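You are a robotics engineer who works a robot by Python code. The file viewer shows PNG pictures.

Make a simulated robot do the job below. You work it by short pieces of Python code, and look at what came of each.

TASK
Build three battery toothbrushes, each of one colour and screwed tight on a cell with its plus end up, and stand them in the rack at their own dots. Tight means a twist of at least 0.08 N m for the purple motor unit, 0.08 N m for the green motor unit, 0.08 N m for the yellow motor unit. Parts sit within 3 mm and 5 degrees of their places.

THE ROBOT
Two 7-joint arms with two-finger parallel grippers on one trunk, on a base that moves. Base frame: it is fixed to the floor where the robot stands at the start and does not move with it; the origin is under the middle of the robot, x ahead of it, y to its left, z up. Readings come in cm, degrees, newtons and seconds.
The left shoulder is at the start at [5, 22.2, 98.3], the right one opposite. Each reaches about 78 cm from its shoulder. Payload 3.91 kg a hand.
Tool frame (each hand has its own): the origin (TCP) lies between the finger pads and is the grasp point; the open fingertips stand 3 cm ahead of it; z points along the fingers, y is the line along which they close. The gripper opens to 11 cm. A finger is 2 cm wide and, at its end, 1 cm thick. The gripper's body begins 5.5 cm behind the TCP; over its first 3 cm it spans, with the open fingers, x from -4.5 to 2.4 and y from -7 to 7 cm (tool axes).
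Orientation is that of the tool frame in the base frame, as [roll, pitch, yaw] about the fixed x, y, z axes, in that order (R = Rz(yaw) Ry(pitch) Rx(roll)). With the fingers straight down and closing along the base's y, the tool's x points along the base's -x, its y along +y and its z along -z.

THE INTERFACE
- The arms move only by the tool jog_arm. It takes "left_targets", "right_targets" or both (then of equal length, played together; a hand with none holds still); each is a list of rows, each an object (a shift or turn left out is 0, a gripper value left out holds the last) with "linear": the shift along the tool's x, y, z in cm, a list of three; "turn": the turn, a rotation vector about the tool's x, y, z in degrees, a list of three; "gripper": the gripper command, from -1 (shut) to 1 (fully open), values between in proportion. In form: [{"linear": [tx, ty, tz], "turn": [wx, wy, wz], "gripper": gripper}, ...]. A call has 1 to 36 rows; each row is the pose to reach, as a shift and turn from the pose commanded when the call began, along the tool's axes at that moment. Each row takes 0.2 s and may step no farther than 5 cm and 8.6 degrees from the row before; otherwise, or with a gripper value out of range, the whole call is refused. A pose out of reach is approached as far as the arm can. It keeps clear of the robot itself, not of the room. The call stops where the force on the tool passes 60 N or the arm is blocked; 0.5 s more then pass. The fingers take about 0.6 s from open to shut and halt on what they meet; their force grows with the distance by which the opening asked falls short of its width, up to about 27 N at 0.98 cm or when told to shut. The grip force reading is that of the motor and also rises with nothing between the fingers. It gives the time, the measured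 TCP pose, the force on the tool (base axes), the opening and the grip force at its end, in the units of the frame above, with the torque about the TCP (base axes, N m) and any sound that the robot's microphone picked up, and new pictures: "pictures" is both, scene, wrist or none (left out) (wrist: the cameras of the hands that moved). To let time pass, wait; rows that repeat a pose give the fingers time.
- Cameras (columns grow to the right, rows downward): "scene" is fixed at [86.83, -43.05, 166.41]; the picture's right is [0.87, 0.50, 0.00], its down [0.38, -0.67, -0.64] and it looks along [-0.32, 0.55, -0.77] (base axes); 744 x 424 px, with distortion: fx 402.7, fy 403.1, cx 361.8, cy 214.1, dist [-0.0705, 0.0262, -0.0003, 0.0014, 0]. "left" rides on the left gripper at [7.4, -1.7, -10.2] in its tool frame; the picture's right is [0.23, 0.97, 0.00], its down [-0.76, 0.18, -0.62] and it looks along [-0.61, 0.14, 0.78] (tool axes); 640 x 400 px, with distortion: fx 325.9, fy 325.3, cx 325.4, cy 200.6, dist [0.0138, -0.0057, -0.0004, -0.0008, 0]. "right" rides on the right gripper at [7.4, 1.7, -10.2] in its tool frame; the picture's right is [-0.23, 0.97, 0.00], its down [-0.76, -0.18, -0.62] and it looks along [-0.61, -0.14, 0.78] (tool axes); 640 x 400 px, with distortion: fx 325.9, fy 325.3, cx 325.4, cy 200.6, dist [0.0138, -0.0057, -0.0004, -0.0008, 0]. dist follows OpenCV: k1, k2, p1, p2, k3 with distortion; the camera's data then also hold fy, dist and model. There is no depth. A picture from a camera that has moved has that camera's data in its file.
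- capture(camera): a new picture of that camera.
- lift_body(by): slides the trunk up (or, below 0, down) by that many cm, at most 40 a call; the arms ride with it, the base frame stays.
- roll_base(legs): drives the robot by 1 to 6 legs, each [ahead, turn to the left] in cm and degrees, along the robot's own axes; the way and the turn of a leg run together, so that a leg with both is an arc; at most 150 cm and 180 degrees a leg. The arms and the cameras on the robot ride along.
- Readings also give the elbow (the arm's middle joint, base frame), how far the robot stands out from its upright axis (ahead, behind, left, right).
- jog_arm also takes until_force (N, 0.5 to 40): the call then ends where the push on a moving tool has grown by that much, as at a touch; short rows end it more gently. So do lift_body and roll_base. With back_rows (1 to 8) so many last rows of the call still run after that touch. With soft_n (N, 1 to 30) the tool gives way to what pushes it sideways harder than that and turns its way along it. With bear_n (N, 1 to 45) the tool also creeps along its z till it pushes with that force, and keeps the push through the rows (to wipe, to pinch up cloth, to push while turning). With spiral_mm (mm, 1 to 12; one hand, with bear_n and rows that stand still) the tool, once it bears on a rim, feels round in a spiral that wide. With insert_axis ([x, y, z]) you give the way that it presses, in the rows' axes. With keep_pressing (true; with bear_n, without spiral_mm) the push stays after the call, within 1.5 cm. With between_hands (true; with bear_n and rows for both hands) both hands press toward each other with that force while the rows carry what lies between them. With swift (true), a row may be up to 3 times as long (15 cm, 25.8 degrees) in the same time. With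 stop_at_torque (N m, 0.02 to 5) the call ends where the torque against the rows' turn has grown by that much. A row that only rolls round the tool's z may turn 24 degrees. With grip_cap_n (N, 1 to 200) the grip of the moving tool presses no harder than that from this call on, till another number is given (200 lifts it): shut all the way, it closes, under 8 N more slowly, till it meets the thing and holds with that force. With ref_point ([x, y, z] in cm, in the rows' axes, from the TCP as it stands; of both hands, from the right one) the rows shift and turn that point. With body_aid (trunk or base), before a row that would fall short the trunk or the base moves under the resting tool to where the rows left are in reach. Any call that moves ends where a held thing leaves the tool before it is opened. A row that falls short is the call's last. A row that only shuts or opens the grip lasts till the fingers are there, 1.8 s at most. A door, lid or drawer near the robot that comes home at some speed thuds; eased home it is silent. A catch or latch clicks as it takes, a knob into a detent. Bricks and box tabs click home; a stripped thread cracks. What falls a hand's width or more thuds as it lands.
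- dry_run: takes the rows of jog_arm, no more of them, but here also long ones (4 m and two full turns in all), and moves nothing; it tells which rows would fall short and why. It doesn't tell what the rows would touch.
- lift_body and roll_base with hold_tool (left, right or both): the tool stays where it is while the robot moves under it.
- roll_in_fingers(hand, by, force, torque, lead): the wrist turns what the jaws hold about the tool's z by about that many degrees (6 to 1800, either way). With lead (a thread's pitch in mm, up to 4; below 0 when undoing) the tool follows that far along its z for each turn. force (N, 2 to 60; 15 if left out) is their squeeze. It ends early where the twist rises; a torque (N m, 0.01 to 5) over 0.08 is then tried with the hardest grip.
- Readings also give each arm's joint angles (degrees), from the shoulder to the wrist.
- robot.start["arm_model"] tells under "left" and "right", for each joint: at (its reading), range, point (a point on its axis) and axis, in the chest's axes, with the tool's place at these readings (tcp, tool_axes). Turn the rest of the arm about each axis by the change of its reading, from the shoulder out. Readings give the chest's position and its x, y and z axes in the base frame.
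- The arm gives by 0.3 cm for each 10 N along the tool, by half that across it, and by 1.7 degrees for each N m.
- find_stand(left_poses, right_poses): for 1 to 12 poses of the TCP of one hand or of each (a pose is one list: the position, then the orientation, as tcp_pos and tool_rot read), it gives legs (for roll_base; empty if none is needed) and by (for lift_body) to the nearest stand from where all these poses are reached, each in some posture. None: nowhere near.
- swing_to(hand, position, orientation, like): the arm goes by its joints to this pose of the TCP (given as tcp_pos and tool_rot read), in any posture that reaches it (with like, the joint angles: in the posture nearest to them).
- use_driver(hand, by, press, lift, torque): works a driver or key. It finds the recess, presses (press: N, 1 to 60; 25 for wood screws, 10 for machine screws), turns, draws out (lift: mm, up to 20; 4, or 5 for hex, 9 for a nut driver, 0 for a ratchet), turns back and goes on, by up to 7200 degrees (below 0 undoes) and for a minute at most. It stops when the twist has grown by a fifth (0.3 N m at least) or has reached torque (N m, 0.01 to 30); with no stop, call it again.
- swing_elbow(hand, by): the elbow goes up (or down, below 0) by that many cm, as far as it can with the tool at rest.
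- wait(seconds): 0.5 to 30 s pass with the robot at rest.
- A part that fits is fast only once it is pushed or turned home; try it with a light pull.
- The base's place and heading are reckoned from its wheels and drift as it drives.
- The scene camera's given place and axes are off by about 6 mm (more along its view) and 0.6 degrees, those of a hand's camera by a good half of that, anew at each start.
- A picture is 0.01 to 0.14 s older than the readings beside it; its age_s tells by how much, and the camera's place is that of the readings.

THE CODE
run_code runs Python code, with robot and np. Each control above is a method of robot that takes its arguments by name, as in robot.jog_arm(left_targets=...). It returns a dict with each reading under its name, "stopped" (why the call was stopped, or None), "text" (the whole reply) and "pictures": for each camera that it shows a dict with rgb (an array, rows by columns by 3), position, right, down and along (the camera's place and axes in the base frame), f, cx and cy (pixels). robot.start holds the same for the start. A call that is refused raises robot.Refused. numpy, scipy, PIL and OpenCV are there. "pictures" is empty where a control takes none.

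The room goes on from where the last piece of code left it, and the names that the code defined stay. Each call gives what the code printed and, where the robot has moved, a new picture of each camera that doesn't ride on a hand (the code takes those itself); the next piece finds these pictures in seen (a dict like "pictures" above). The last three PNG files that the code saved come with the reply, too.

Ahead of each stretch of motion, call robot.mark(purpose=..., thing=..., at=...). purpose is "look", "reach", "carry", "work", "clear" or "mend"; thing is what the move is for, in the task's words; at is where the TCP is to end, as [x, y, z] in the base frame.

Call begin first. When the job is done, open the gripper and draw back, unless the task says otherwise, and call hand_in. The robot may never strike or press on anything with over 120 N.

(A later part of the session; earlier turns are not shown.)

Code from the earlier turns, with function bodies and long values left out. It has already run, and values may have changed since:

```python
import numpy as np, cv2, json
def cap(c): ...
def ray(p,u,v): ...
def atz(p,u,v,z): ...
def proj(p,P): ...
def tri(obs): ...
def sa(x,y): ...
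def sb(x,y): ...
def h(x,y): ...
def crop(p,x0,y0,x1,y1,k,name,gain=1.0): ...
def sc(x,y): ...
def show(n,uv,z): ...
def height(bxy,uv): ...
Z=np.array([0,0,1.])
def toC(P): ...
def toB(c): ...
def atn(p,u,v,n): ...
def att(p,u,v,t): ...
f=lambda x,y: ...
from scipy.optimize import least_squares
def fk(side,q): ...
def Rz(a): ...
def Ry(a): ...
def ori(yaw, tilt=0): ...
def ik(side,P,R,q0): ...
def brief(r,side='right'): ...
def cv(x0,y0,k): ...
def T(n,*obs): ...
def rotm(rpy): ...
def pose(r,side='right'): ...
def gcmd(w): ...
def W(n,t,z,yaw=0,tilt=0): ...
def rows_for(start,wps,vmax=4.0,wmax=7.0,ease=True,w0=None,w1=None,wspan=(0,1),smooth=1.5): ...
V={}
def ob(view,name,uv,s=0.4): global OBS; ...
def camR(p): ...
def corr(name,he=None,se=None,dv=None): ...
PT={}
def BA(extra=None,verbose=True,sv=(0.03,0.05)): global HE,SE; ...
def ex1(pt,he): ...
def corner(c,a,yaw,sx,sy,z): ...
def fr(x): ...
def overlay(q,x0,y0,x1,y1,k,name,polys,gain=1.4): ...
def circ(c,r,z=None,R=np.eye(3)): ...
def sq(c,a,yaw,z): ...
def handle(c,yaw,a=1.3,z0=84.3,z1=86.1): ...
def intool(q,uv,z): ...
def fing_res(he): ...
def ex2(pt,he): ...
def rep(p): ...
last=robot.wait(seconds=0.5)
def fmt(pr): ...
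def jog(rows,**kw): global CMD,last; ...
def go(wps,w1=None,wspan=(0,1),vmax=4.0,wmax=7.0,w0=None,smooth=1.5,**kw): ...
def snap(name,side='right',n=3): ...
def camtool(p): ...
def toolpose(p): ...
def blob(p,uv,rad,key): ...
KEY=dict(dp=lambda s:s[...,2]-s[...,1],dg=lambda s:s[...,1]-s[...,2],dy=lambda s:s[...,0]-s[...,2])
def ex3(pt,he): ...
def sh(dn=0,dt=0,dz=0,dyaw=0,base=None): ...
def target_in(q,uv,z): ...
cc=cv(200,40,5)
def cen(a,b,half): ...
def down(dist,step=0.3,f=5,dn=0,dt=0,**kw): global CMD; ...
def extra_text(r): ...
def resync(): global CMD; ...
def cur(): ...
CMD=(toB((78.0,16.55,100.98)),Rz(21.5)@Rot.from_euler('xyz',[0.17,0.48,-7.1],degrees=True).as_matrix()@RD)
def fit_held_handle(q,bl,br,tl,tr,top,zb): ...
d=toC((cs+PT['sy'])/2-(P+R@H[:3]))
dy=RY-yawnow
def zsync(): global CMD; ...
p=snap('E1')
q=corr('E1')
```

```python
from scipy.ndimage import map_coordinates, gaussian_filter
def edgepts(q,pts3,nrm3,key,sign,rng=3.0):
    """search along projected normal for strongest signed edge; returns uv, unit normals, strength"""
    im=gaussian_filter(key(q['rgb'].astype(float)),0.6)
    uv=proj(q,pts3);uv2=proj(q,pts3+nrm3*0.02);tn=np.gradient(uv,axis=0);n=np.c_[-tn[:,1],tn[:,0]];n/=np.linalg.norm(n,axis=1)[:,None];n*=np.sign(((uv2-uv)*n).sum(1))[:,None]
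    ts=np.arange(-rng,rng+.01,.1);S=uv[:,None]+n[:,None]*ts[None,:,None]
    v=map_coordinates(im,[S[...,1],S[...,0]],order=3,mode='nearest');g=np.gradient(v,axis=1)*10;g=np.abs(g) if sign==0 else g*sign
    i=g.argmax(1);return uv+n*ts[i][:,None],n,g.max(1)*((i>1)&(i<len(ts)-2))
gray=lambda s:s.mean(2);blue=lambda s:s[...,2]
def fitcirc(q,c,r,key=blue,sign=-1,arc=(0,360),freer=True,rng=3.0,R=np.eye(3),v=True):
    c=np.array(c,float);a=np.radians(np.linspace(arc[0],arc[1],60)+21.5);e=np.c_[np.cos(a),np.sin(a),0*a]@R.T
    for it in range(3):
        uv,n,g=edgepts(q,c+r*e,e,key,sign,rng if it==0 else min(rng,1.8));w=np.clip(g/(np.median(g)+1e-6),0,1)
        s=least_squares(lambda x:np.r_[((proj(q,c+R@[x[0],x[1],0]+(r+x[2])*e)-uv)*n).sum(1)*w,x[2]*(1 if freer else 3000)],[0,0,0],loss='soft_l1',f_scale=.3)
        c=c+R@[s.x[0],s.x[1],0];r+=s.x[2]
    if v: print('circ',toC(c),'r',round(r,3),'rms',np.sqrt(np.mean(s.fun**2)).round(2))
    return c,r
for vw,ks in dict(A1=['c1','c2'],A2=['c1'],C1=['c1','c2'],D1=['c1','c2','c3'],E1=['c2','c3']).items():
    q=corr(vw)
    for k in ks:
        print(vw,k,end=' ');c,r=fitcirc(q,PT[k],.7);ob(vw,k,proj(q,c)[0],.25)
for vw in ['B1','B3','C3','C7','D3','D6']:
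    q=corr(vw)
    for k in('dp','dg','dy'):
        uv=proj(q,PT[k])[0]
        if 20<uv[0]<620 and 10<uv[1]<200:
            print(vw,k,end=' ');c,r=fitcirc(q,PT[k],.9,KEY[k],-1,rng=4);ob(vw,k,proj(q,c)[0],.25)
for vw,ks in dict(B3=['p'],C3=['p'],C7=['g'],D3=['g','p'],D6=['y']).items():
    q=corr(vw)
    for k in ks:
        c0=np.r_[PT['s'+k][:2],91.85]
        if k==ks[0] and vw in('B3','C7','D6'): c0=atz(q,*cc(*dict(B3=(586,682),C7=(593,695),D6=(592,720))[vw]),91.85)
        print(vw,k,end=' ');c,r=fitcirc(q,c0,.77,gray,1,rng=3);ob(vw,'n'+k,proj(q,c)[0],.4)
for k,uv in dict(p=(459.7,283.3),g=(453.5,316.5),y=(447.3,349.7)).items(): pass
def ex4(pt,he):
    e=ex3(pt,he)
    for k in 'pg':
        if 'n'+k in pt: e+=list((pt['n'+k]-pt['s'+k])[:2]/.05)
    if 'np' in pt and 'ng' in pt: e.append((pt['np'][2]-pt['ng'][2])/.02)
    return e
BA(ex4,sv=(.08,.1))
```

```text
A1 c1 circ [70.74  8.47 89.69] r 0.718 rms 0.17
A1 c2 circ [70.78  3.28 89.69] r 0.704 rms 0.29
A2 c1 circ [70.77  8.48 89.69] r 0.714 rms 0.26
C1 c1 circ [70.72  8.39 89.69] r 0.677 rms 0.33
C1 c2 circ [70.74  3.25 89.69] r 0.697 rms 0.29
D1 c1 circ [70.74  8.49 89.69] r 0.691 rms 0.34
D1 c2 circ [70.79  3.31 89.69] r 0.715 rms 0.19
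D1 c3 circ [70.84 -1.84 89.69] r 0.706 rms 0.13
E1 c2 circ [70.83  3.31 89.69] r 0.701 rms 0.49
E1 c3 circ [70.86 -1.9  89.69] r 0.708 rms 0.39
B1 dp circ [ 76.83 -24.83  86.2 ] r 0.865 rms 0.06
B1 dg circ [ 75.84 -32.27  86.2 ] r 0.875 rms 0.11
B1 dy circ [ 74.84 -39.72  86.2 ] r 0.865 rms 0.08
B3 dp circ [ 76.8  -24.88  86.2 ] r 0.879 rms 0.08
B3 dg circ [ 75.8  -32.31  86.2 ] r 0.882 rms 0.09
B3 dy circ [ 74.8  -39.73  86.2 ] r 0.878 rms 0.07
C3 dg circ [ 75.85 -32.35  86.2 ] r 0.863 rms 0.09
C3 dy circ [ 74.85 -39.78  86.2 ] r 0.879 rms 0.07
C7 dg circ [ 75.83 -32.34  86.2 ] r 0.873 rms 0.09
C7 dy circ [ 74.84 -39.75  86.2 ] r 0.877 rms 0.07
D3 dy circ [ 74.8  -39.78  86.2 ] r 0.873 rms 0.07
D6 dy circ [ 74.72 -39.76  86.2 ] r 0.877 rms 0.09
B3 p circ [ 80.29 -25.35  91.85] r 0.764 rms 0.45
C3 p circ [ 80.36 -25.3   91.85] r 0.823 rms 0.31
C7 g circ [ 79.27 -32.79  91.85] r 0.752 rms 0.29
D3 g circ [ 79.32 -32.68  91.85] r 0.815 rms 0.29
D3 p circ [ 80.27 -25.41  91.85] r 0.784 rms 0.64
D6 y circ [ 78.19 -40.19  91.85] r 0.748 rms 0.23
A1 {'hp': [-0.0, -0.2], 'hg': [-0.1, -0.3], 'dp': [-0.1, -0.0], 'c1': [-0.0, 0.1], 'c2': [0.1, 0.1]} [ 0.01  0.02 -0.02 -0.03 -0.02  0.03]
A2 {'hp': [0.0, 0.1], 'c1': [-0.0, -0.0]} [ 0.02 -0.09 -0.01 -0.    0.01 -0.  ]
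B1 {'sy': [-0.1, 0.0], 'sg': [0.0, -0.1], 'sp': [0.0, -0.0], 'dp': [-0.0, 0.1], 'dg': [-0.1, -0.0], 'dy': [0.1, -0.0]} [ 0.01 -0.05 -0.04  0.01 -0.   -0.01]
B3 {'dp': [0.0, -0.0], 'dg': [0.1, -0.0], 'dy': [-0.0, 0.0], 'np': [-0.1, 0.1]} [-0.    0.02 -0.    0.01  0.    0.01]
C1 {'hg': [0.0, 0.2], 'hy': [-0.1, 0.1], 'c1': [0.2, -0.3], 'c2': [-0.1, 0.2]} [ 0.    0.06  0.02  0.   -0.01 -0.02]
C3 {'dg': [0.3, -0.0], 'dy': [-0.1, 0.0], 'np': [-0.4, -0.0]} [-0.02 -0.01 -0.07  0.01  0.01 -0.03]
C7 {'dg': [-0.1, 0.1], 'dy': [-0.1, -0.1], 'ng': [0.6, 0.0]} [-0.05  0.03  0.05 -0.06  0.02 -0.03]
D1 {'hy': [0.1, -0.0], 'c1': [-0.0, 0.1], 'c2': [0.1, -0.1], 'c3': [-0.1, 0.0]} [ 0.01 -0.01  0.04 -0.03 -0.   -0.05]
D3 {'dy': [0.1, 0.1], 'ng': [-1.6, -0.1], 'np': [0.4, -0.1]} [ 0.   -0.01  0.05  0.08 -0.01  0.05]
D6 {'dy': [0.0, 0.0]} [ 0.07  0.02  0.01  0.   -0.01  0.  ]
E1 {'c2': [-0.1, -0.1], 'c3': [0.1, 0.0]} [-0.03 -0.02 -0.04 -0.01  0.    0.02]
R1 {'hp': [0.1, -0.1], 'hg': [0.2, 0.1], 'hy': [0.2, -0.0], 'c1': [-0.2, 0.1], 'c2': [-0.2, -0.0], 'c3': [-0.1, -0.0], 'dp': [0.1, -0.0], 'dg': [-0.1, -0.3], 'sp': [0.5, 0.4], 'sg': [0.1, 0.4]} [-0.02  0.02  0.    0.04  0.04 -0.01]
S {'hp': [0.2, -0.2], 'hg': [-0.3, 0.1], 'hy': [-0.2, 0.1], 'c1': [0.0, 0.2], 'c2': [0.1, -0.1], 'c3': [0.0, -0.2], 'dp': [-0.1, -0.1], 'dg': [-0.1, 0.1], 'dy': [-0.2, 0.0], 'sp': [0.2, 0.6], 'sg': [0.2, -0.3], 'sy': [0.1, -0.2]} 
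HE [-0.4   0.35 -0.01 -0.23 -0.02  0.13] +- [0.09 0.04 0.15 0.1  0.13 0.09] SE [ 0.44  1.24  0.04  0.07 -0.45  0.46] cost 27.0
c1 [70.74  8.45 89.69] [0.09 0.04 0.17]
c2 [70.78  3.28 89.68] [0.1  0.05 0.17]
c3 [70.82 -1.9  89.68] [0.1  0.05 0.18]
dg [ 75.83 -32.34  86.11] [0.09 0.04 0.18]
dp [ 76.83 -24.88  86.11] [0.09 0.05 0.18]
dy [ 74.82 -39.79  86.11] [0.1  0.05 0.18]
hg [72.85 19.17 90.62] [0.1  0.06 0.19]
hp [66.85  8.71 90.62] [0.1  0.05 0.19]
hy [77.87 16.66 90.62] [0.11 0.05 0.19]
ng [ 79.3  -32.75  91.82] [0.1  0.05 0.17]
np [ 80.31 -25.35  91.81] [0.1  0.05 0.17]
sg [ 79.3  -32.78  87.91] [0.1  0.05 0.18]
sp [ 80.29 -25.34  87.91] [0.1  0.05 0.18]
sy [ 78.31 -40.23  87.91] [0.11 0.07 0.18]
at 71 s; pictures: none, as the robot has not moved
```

```python
def setz(z):
    global CMD
    CMD=(np.r_[CMD[0][:2],z],CMD[1])
setz(96.76)
q=corr('E1');d=toC(PT['c3']-q['tool'][0]);print(d)
go([sh(d[0],d[1],-5.45)],vmax=2.2)
jog([{'gripper':-1}])
p=snap('E2');crop(p,250,60,400,220,7,'c.png',1.6)
assert 1.2<last['right_gripper_width']<1.55
robot.mark(purpose='carry',thing='cell',at=toB((80.3,-25.35,95.2)).tolist())
go([sh(0,0,4),W(72,-8,100,-15),W(80.3,-25.35,101,-15),W(80.3,-25.35,99.6,-15)],vmax=3.5,smooth=2)
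p=snap('E3');q=corr('E3')
crop(p,260,50,380,200,8,'a.png',1.4)
```

```text
[-0.02  0.03 -7.08]
t 72.2 stop None | C [70.8  -1.86 91.1 ] rot [179.9, 0.0, -173.5] F [-0.4, 0.5, -0.2] M [0.0, 0.02, -0.02] w 3.21 gf 0.0 q [87.7, 59.7, -97.0, 122.7, -95.8, 83.0, -82.1] elb [ 65. -30. 114.]
['robot x, y, heading: [24.62, 16.84, 40.9]']
cmd [70.82 -1.87 91.31] [  0.  -0. -15.] | read [70.8  -1.86 91.1 ] [  0.1   0.  -15. ]
t 72.8 stop None | C [70.78 -1.86 91.11] rot [179.9, 0.0, -173.5] F [-1.0, 0.1, 0.0] M [-0.02, -0.02, -0.03] w 1.26 gf 27.0 q [87.8, 59.7, -97.0, 122.7, -95.8, 83.1, -82.1] elb [ 65. -30. 114.]
['right_mean force: [0.04, -0.3, 0.32]', 'robot x, y, heading: [24.62, 16.84, 40.9]']
cmd [70.82 -1.87 91.31] [  0.  -0. -15.] | read [70.78 -1.86 91.11] [  0.1   0.  -15. ]
cam-derived [70.8  -1.85 91.09] [  0.07   0.13 -14.94]
t 75.5 stop None | C [ 80.54 -25.45  99.49] rot [179.9, 0.0, -173.5] F [0.3, -0.5, 0.1] M [0.01, -0.01, 0.03] w 1.26 gf 27.2 q [92.7, 86.0, -85.7, 98.1, -88.8, 96.8, -133.3] elb [ 55. -39. 115.]
['robot x, y, heading: [24.62, 16.84, 40.9]']
cmd [ 80.3  -25.35  99.6 ] [  0.  -0. -15.] | read [ 80.54 -25.45  99.49] [  0.1   0.  -15. ]
cam-derived [ 80.5  -25.3   99.47] [  0.11   0.08 -14.89]
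at 75 s; pictures: scene, c.png, a.png
```

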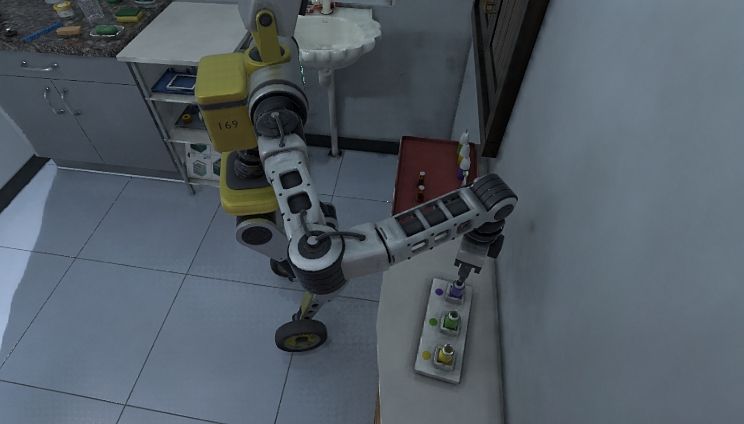

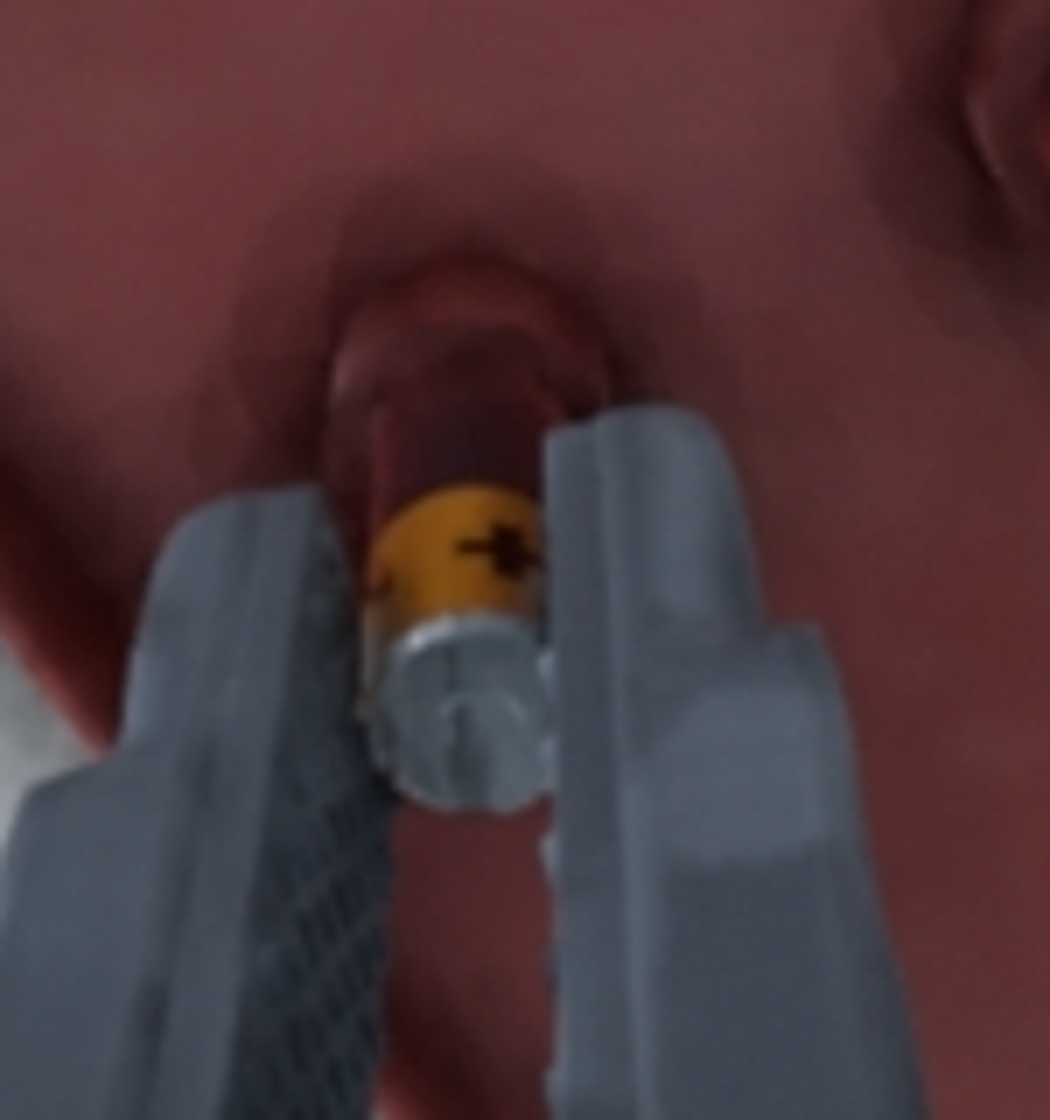

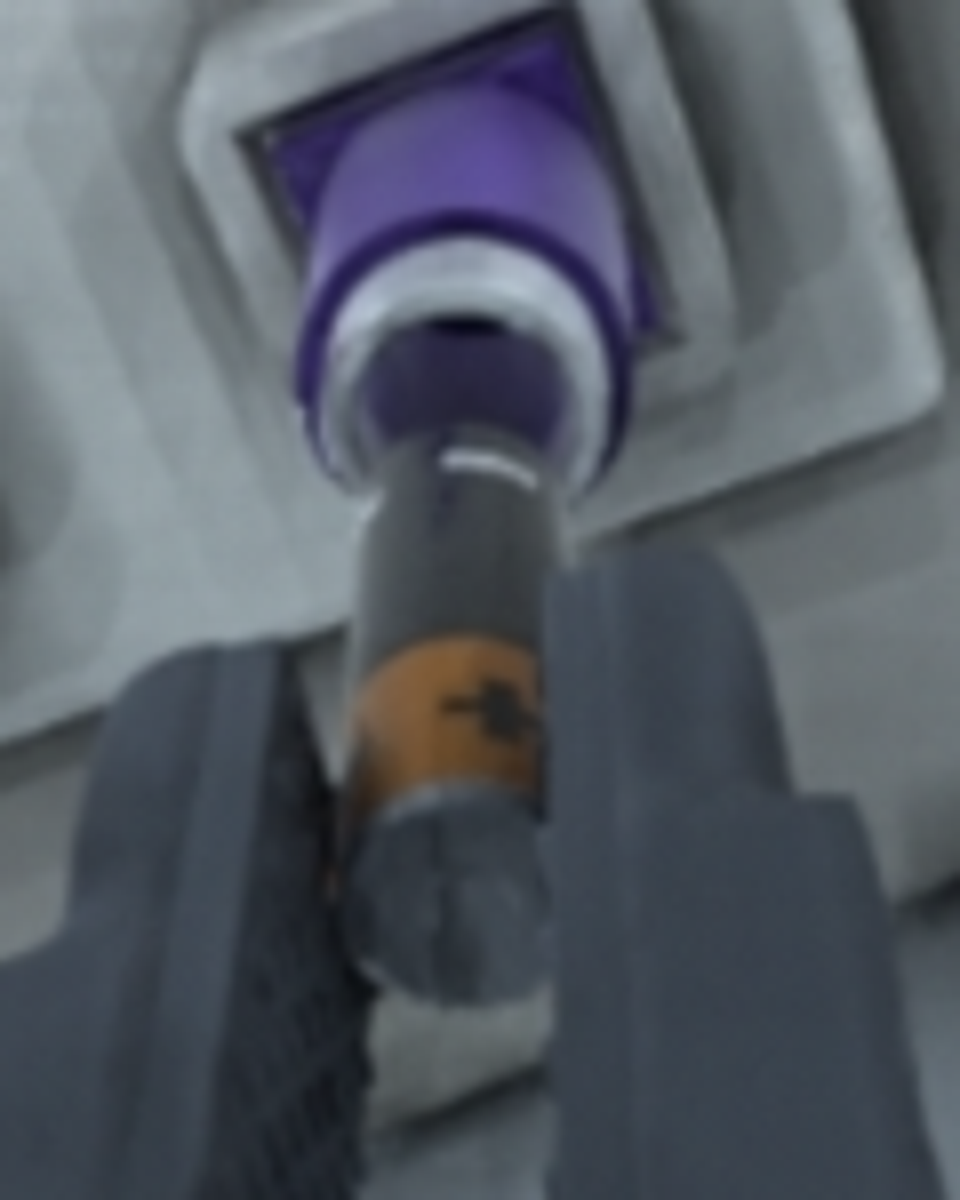

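```python
def tl(q,x,y,z): P,R=q['tool'];return P+R@np.array([x,y,z])
def lt(q,X): P,R=q['tool'];return R.T@(X-P)
ea=cv(260,50,8)
print('top',intool(q,ea(463,897),1.45))
ct,r=fitcirc(q,tl(q,*intool(q,ea(463,897),1.45)),.7,gray,0,arc=(-70,60),freer=False,rng=2);print(lt(q,ct))
cbm,r=fitcirc(q,tl(q,0,0,6.37),.7,lambda s:s[...,2]-s[...,1],1,arc=(120,215),freer=False,rng=3);print(lt(q,cbm))
cn,r=fitcirc(q,PT['np'],.77,gray,1,arc=(70,260),rng=3);print(lt(q,cn))
cn2,r2=fitcirc(q,PT['np']-Z*.85,1.0,gray,-1,arc=(80,250),rng=3);print(lt(q,cn2))
overlay(q,260,50,380,200,8,'a.png',[circ(ct,.7),circ(cbm,.7),circ(cn,r),circ(cn2,r2),circ(cn,1.0)])
```

```text
top [0.02 0.06 1.45]
circ [ 80.45 -25.27  98.08] r 0.7 rms 0.23
[0.01 0.1  1.45]
circ [ 80.43 -25.4   93.16] r 0.7 rms 0.28
[-0.01 -0.04  6.37]
circ [ 80.36 -25.35  91.81] r 0.86 rms 0.2
[ 0.06 -0.02  7.71]
circ [ 80.34 -25.33  90.96] r 1.051 rms 0.12
[ 0.09 -0.01  8.56]
at 75 s; pictures: a.png
```

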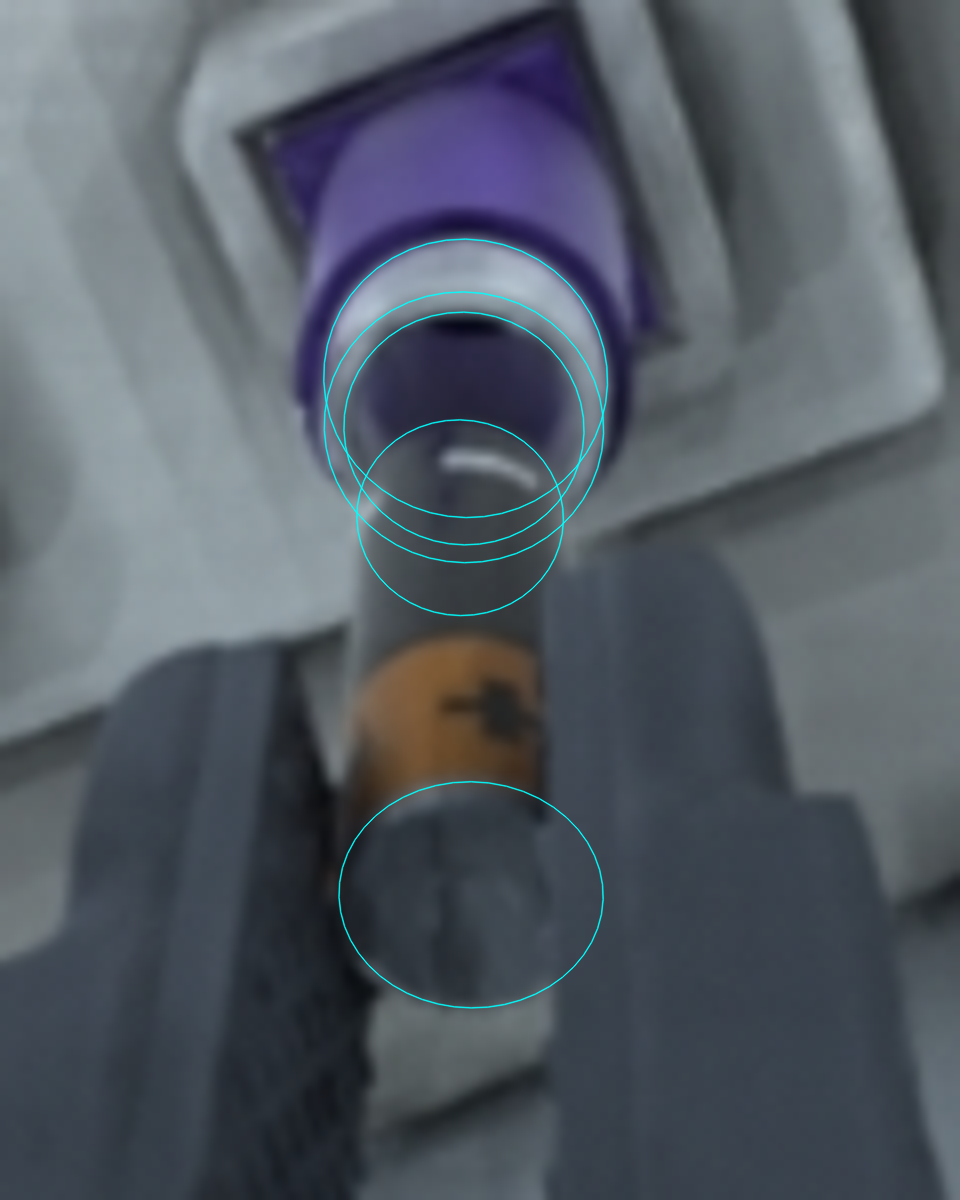

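```python
def toolshift(dx,dy): v=toC(CMD[1]@np.array([dx,dy,0]));return dict(dn=v[0],dt=v[1])
down(4.5,step=.45,f=7,**toolshift(.07,-.03))
p=snap('E4');crop(p,250,60,400,220,7,'a.png',1.4)
```

```text
t 78.2 stop None | C [ 80.2  -25.37  94.83] rot [179.9, 0.0, -173.5] F [-0.2, -0.1, -0.4] M [0.0, 0.01, -0.02] w 1.26 gf 26.7 q [87.4, 86.7, -88.6, 99.2, -90.3, 88.7, -133.0] elb [ 55. -39. 115.]
['robot x, y, heading: [24.62, 16.84, 40.9]']
cmd [ 80.22 -25.36  95.1 ] [  0.  -0. -15.] | read [ 80.2  -25.37  94.83] [  0.1   0.  -15. ]
cam-derived [ 80.19 -25.31  94.79] [  0.15   0.06 -14.79]
at 78 s; pictures: scene, a.png
```

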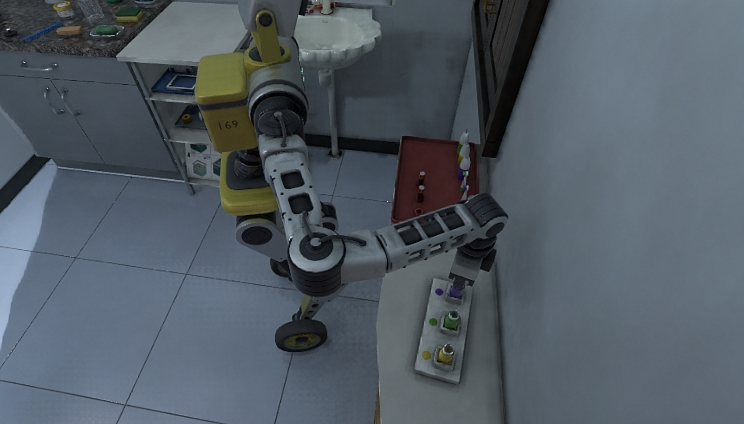

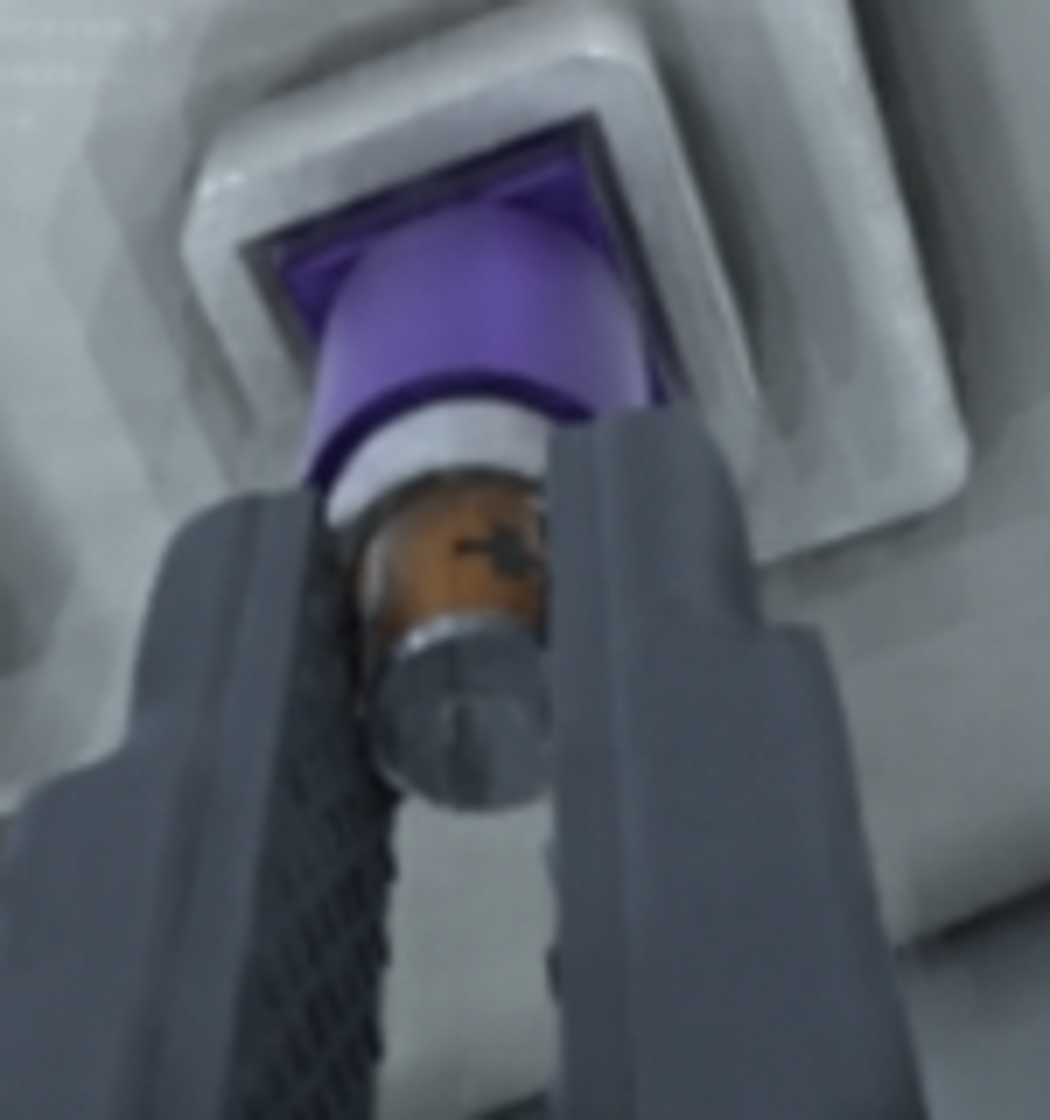

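```python
setz(CMD[0][2]-.17)
robot.mark(purpose='clear',thing='cell',at=toB((80.2,-25.35,97.5)).tolist())
jog([{'gripper':gcmd(3.2)}])
p=snap('E5');crop(p,250,60,400,220,7,'b.png',1.4)
robot.mark(purpose='reach',thing='cell',at=toB((70.78,3.28,91.2)).tolist())
go([sh(0,0,3),W(73,-8,98.5,-15),W(70.78,3.28,96,-15)],vmax=4,smooth=2)
p=snap('F1');q=corr('F1')
c,r=fitcirc(q,PT['c2'],.7);d=toC(c-q['tool'][0]);print(d)
overlay(q,200,20,440,220,5,'a.png',[circ(c,r)])
```

```text
t 78.7 stop None | C [ 80.19 -25.37  94.82] rot [179.9, 0.0, -173.5] F [-0.2, 0.0, -0.5] M [-0.01, -0.05, -0.02] w 3.18 gf 0.1 q [87.4, 86.7, -88.6, 99.2, -90.3, 88.7, -133.0] elb [ 55. -39. 115.]
['right_mean force: [0.2, 0.02, -0.04]', 'robot x, y, heading: [24.62, 16.84, 40.9]']
cmd [ 80.22 -25.36  94.93] [  0.  -0. -15.] | read [ 80.19 -25.37  94.82] [  0.1   0.  -15. ]
cam-derived [ 80.18 -25.31  94.79] [  0.14   0.06 -14.8 ]
t 81.2 stop None | C [70.72  3.2  96.17] rot [180.0, 0.0, -173.5] F [0.2, 0.1, 1.0] M [0.0, 0.05, -0.03] w 3.18 gf 0.0 q [93.2, 49.6, -92.9, 118.8, -88.4, 88.6, -76.3] elb [ 68. -26. 116.]
['robot x, y, heading: [24.62, 16.84, 40.9]']
cmd [70.78  3.28 96.  ] [  0.  -0. -15.] | read [70.72  3.2  96.17] [  0.   0. -15.]
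cam-derived [70.73  3.33 96.16] [ -0.04   0.03 -14.93]
circ [70.77  3.28 89.68] r 0.689 rms 0.31
[ 0.02  0.01 -6.41]
at 81 s; pictures: scene, b.png, a.png
```

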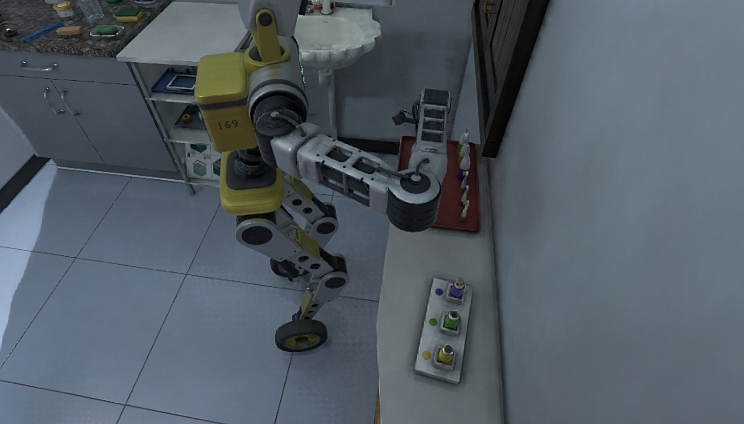

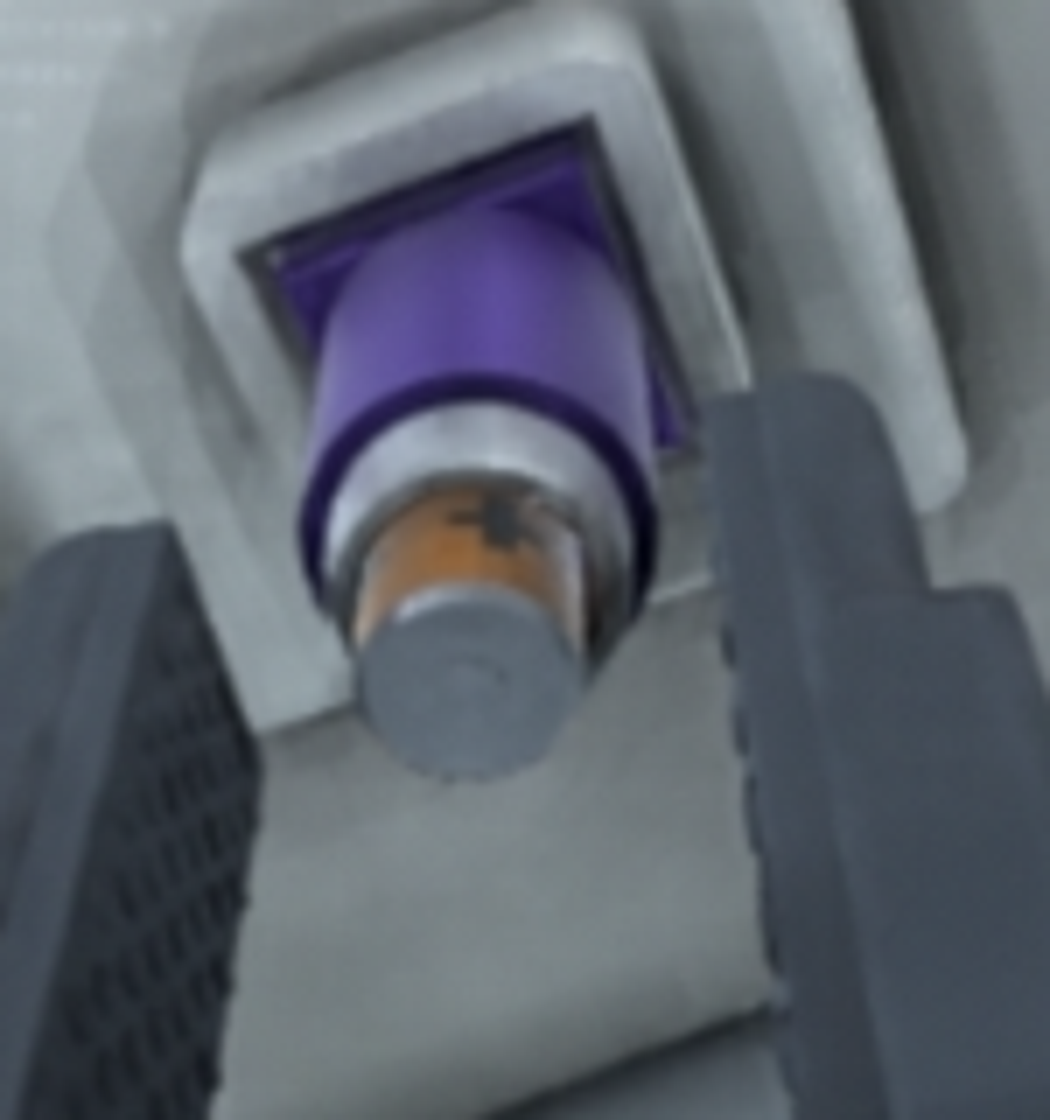

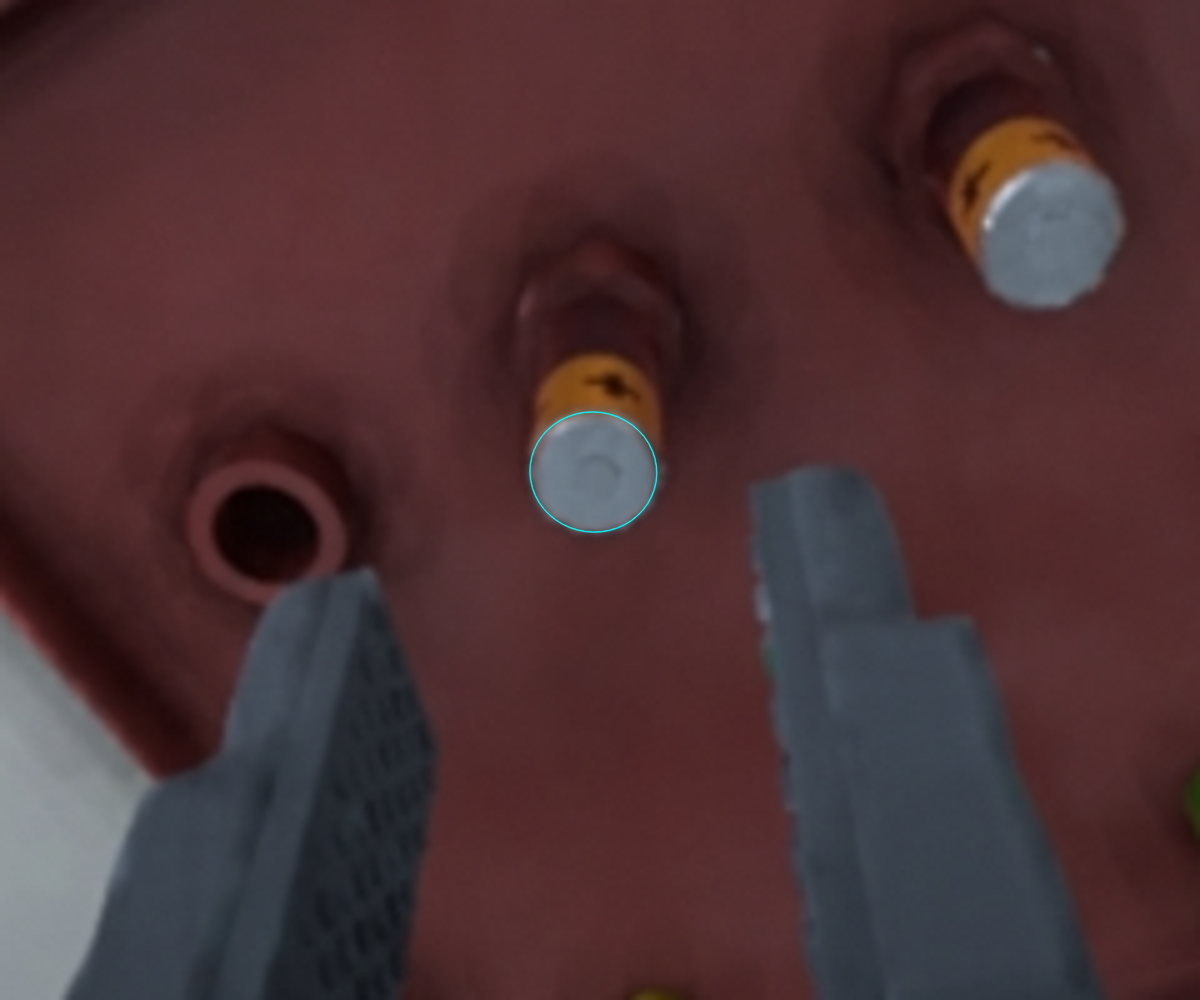

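```python
go([sh(d[0],d[1],91.2-CMD[0][2])],vmax=2.2)
jog([{'gripper':-1}])
assert 1.2<last['right_gripper_width']<1.55
zg=(cur()[0][2]+last['right_tcp_pos'][2]+CMD[0][2])/3;print(zg)
robot.mark(purpose='carry',thing='cell',at=toB((79.3,-32.75,95.0)).tolist())
go([sh(0,0,4),W(72,-8,100,-15),W(75.5,-26,101,-15),W(79.28,-32.75,101,-15),W(79.28,-32.75,99.5,-15)],vmax=3.6,smooth=2)
def cell_align(name,k,zg):
    p=snap(name);q=corr(name);zt=zg-89.68
    ct,r=fitcirc(q,tl(q,0,0.05,zt),.7,gray,0,arc=(-70,60),freer=False,rng=3);print('top',lt(q,ct))
    cbm,r=fitcirc(q,tl(q,0,0,zt+4.92),.7,gray,0,arc=(120,215),freer=False,rng=3);print('bot',lt(q,cbm))
    cn,r=fitcirc(q,np.r_[PT['s'+k][:2],91.81],.84,gray,1,arc=(70,260),rng=3);print('neck',lt(q,cn))
    cn2,r2=fitcirc(q,cn-Z*.85,1.05,blue if k!='p' else gray,-1,arc=(80,250),rng=3);print('neck base',lt(q,cn2))
    overlay(q,260,50,380,200,8,'a.png',[circ(ct,.7),circ(cbm,.7),circ(cn,r),circ(cn2,r2)])
    crop(p,200,0,560,220,3,'b.png',1.3)
    return q
q=cell_align('F2','g',zg)
```

```text
t 82.2 stop None | C [70.71  3.27 91.21] rot [180.0, 0.0, -173.5] F [0.7, -0.9, 0.1] M [-0.01, -0.02, 0.0] w 3.18 gf 0.0 q [87.4, 49.0, -96.0, 118.1, -95.3, 83.7, -76.1] elb [ 68. -25. 113.]
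['robot x, y, heading: [24.62, 16.84, 40.9]']
cmd [70.8   3.29 91.2 ] [  0.  -0. -15.] | read [70.71  3.27 91.21] [  0.   0. -15.]
t 82.8 stop None | C [70.7   3.29 91.23] rot [179.9, 0.0, -173.5] F [-0.5, 0.0, 0.6] M [0.01, 0.03, 0.03] w 1.3 gf 27.1 q [87.5, 49.0, -96.0, 118.1, -95.3, 83.7, -76.1] elb [ 68. -25. 113.]
['right_mean force: [0.14, -0.07, -0.09]', 'robot x, y, heading: [24.62, 16.84, 40.9]']
cmd [70.8   3.29 91.2 ] [  0.  -0. -15.] | read [70.7   3.29 91.23] [  0.1   0.  -15. ]
91.25556273190188
t 86.0 stop None | C [ 79.44 -32.67  99.41] rot [-179.9, 0.0, -173.2] F [-0.3, 0.5, 0.6] M [0.0, -0.01, 0.01] w 1.3 gf 27.0 q [90.8, 93.1, -83.9, 92.9, -89.7, 96.9, -145.7] elb [ 52. -40. 115.]
['robot x, y, heading: [24.62, 16.84, 40.9]']
cmd [ 79.28 -32.75  99.5 ] [  0.  -0. -15.] | read [ 79.44 -32.67  99.41] [ -0.1   0.  -14.7]
cam-derived [ 79.33 -32.67  99.34] [ -0.02   0.14 -14.88]
circ [ 79.41 -32.62  97.85] r 0.7 rms 0.13
top [-0.04  0.1   1.58]
circ [ 79.41 -32.79  92.93] r 0.7 rms 0.08
bot [-0.09 -0.06  6.5 ]
circ [ 79.3  -32.84  91.81] r 0.811 rms 0.25
neck [ 0.01 -0.14  7.62]
circ [ 79.33 -32.84  90.96] r 1.047 rms 0.09
neck base [-0.02 -0.13  8.47]
at 86 s; pictures: scene, a.png, b.png
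```

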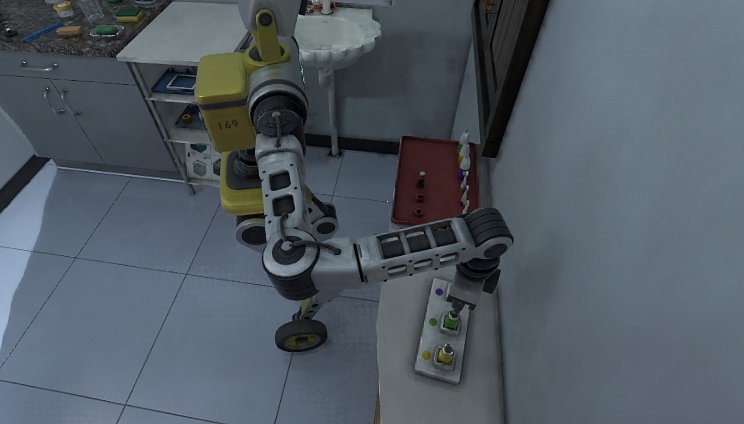

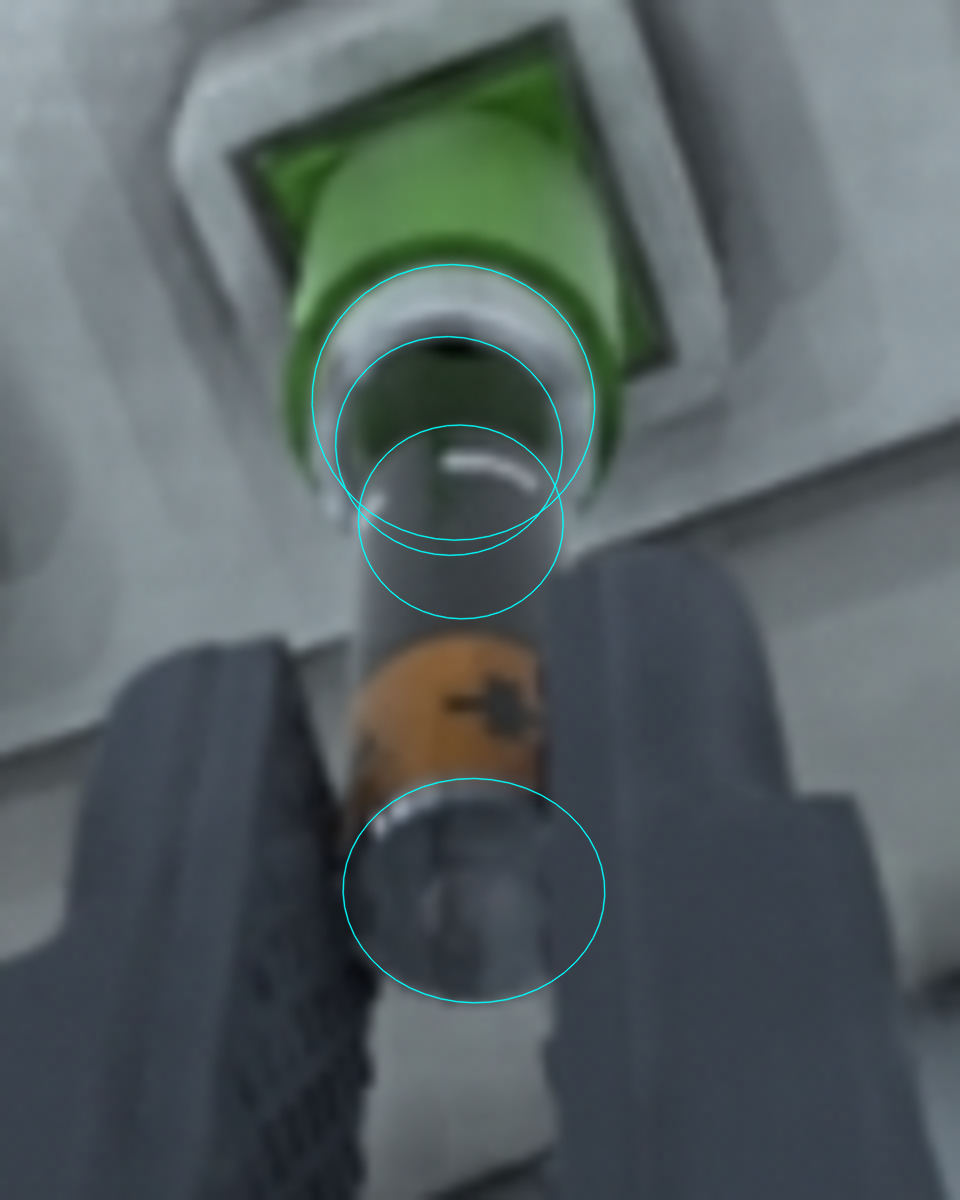

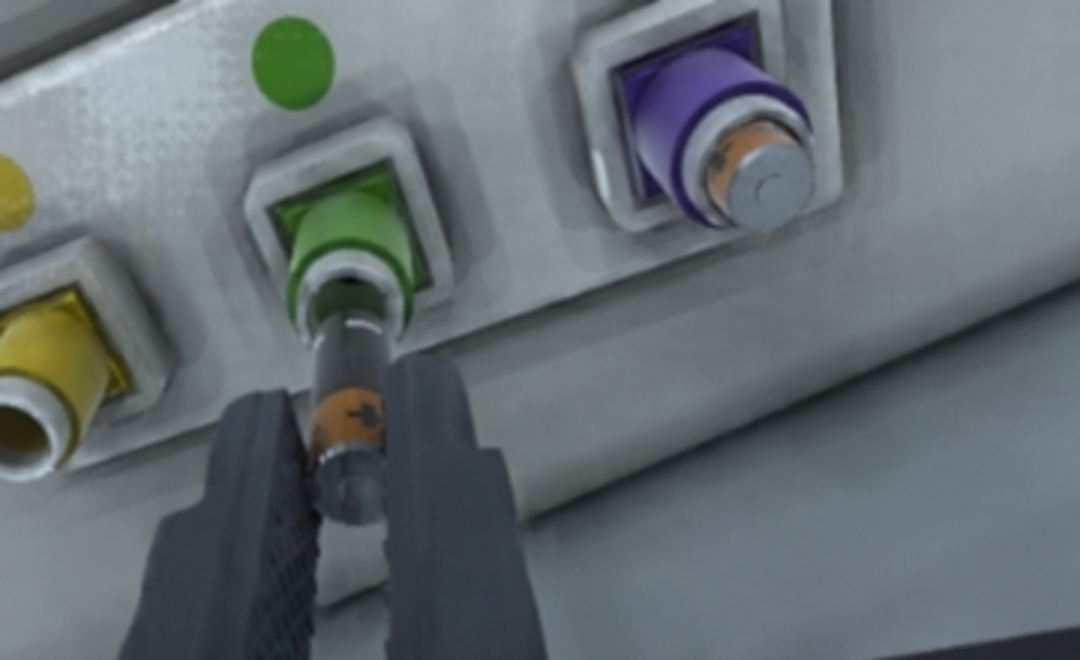

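```python
r=down(4.4,step=.45,f=7,**toolshift(.06,-.1))
assert not r['stopped']
robot.mark(purpose='clear',thing='cell',at=toB((79.2,-32.85,98)).tolist())
jog([{'gripper':gcmd(3.2)}])
p=snap('F3');crop(p,250,60,400,220,7,'b.png',1.4)
robot.mark(purpose='reach',thing='cell',at=toB((70.74,8.45,91.2)).tolist())
go([sh(0,0,3.5),W(73.5,-10,99.5,-15),W(70.74,8.45,96,-15)],vmax=4,smooth=2)
p=snap('G1');q=corr('G1')
c,r=fitcirc(q,PT['c1'],.7);d=toC(c-q['tool'][0]);print(d)
overlay(q,200,20,440,220,5,'a.png',[circ(c,r)])
```

```text
t 88.7 stop None | C [ 79.2  -32.85  95.07] rot [180.0, 0.0, -173.5] F [0.4, 0.5, -0.2] M [-0.01, -0.01, 0.02] w 1.3 gf 26.9 q [86.1, 93.7, -87.6, 93.4, -89.8, 88.6, -145.8] elb [ 51. -41. 115.]
['robot x, y, heading: [24.62, 16.84, 40.9]']
cmd [ 79.2  -32.83  95.1 ] [  0.  -0. -15.] | read [ 79.2  -32.85  95.07] [  0.   0. -15.]
t 89.3 stop None | C [ 79.16 -32.72  95.17] rot [179.9, 0.0, -173.5] F [-0.1, 0.3, 0.4] M [-0.03, 0.0, 0.01] w 3.18 gf 0.0 q [86.2, 93.8, -87.5, 93.4, -89.8, 88.7, -145.8] elb [ 52. -40. 114.]
['right_mean force: [-0.02, -0.12, -0.27]', 'robot x, y, heading: [24.62, 16.84, 40.9]']
cmd [ 79.2  -32.83  95.1 ] [  0.  -0. -15.] | read [ 79.16 -32.72  95.17] [  0.1   0.  -15. ]
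cam-derived [ 79.25 -32.74  95.1 ] [  0.08   0.11 -14.89]
t 92.6 stop None | C [70.75  8.62 96.07] rot [180.0, 0.0, -173.5] F [-0.3, -0.2, 1.6] M [-0.02, -0.01, 0.01] w 3.18 gf 0.0 q [87.4, 38.8, -86.9, 112.2, -91.3, 92.1, -72.2] elb [ 70. -20. 114.]
['robot x, y, heading: [24.62, 16.84, 40.9]']
cmd [70.74  8.45 96.  ] [  0.  -0. -15.] | read [70.75  8.62 96.07] [  0.   0. -15.]
cam-derived [70.65  8.59 95.98] [ -0.05   0.06 -14.89]
circ [70.78  8.49 89.69] r 0.698 rms 0.34
[ 0.07 -0.05 -6.33]
at 93 s; pictures: scene, b.png, a.png
```

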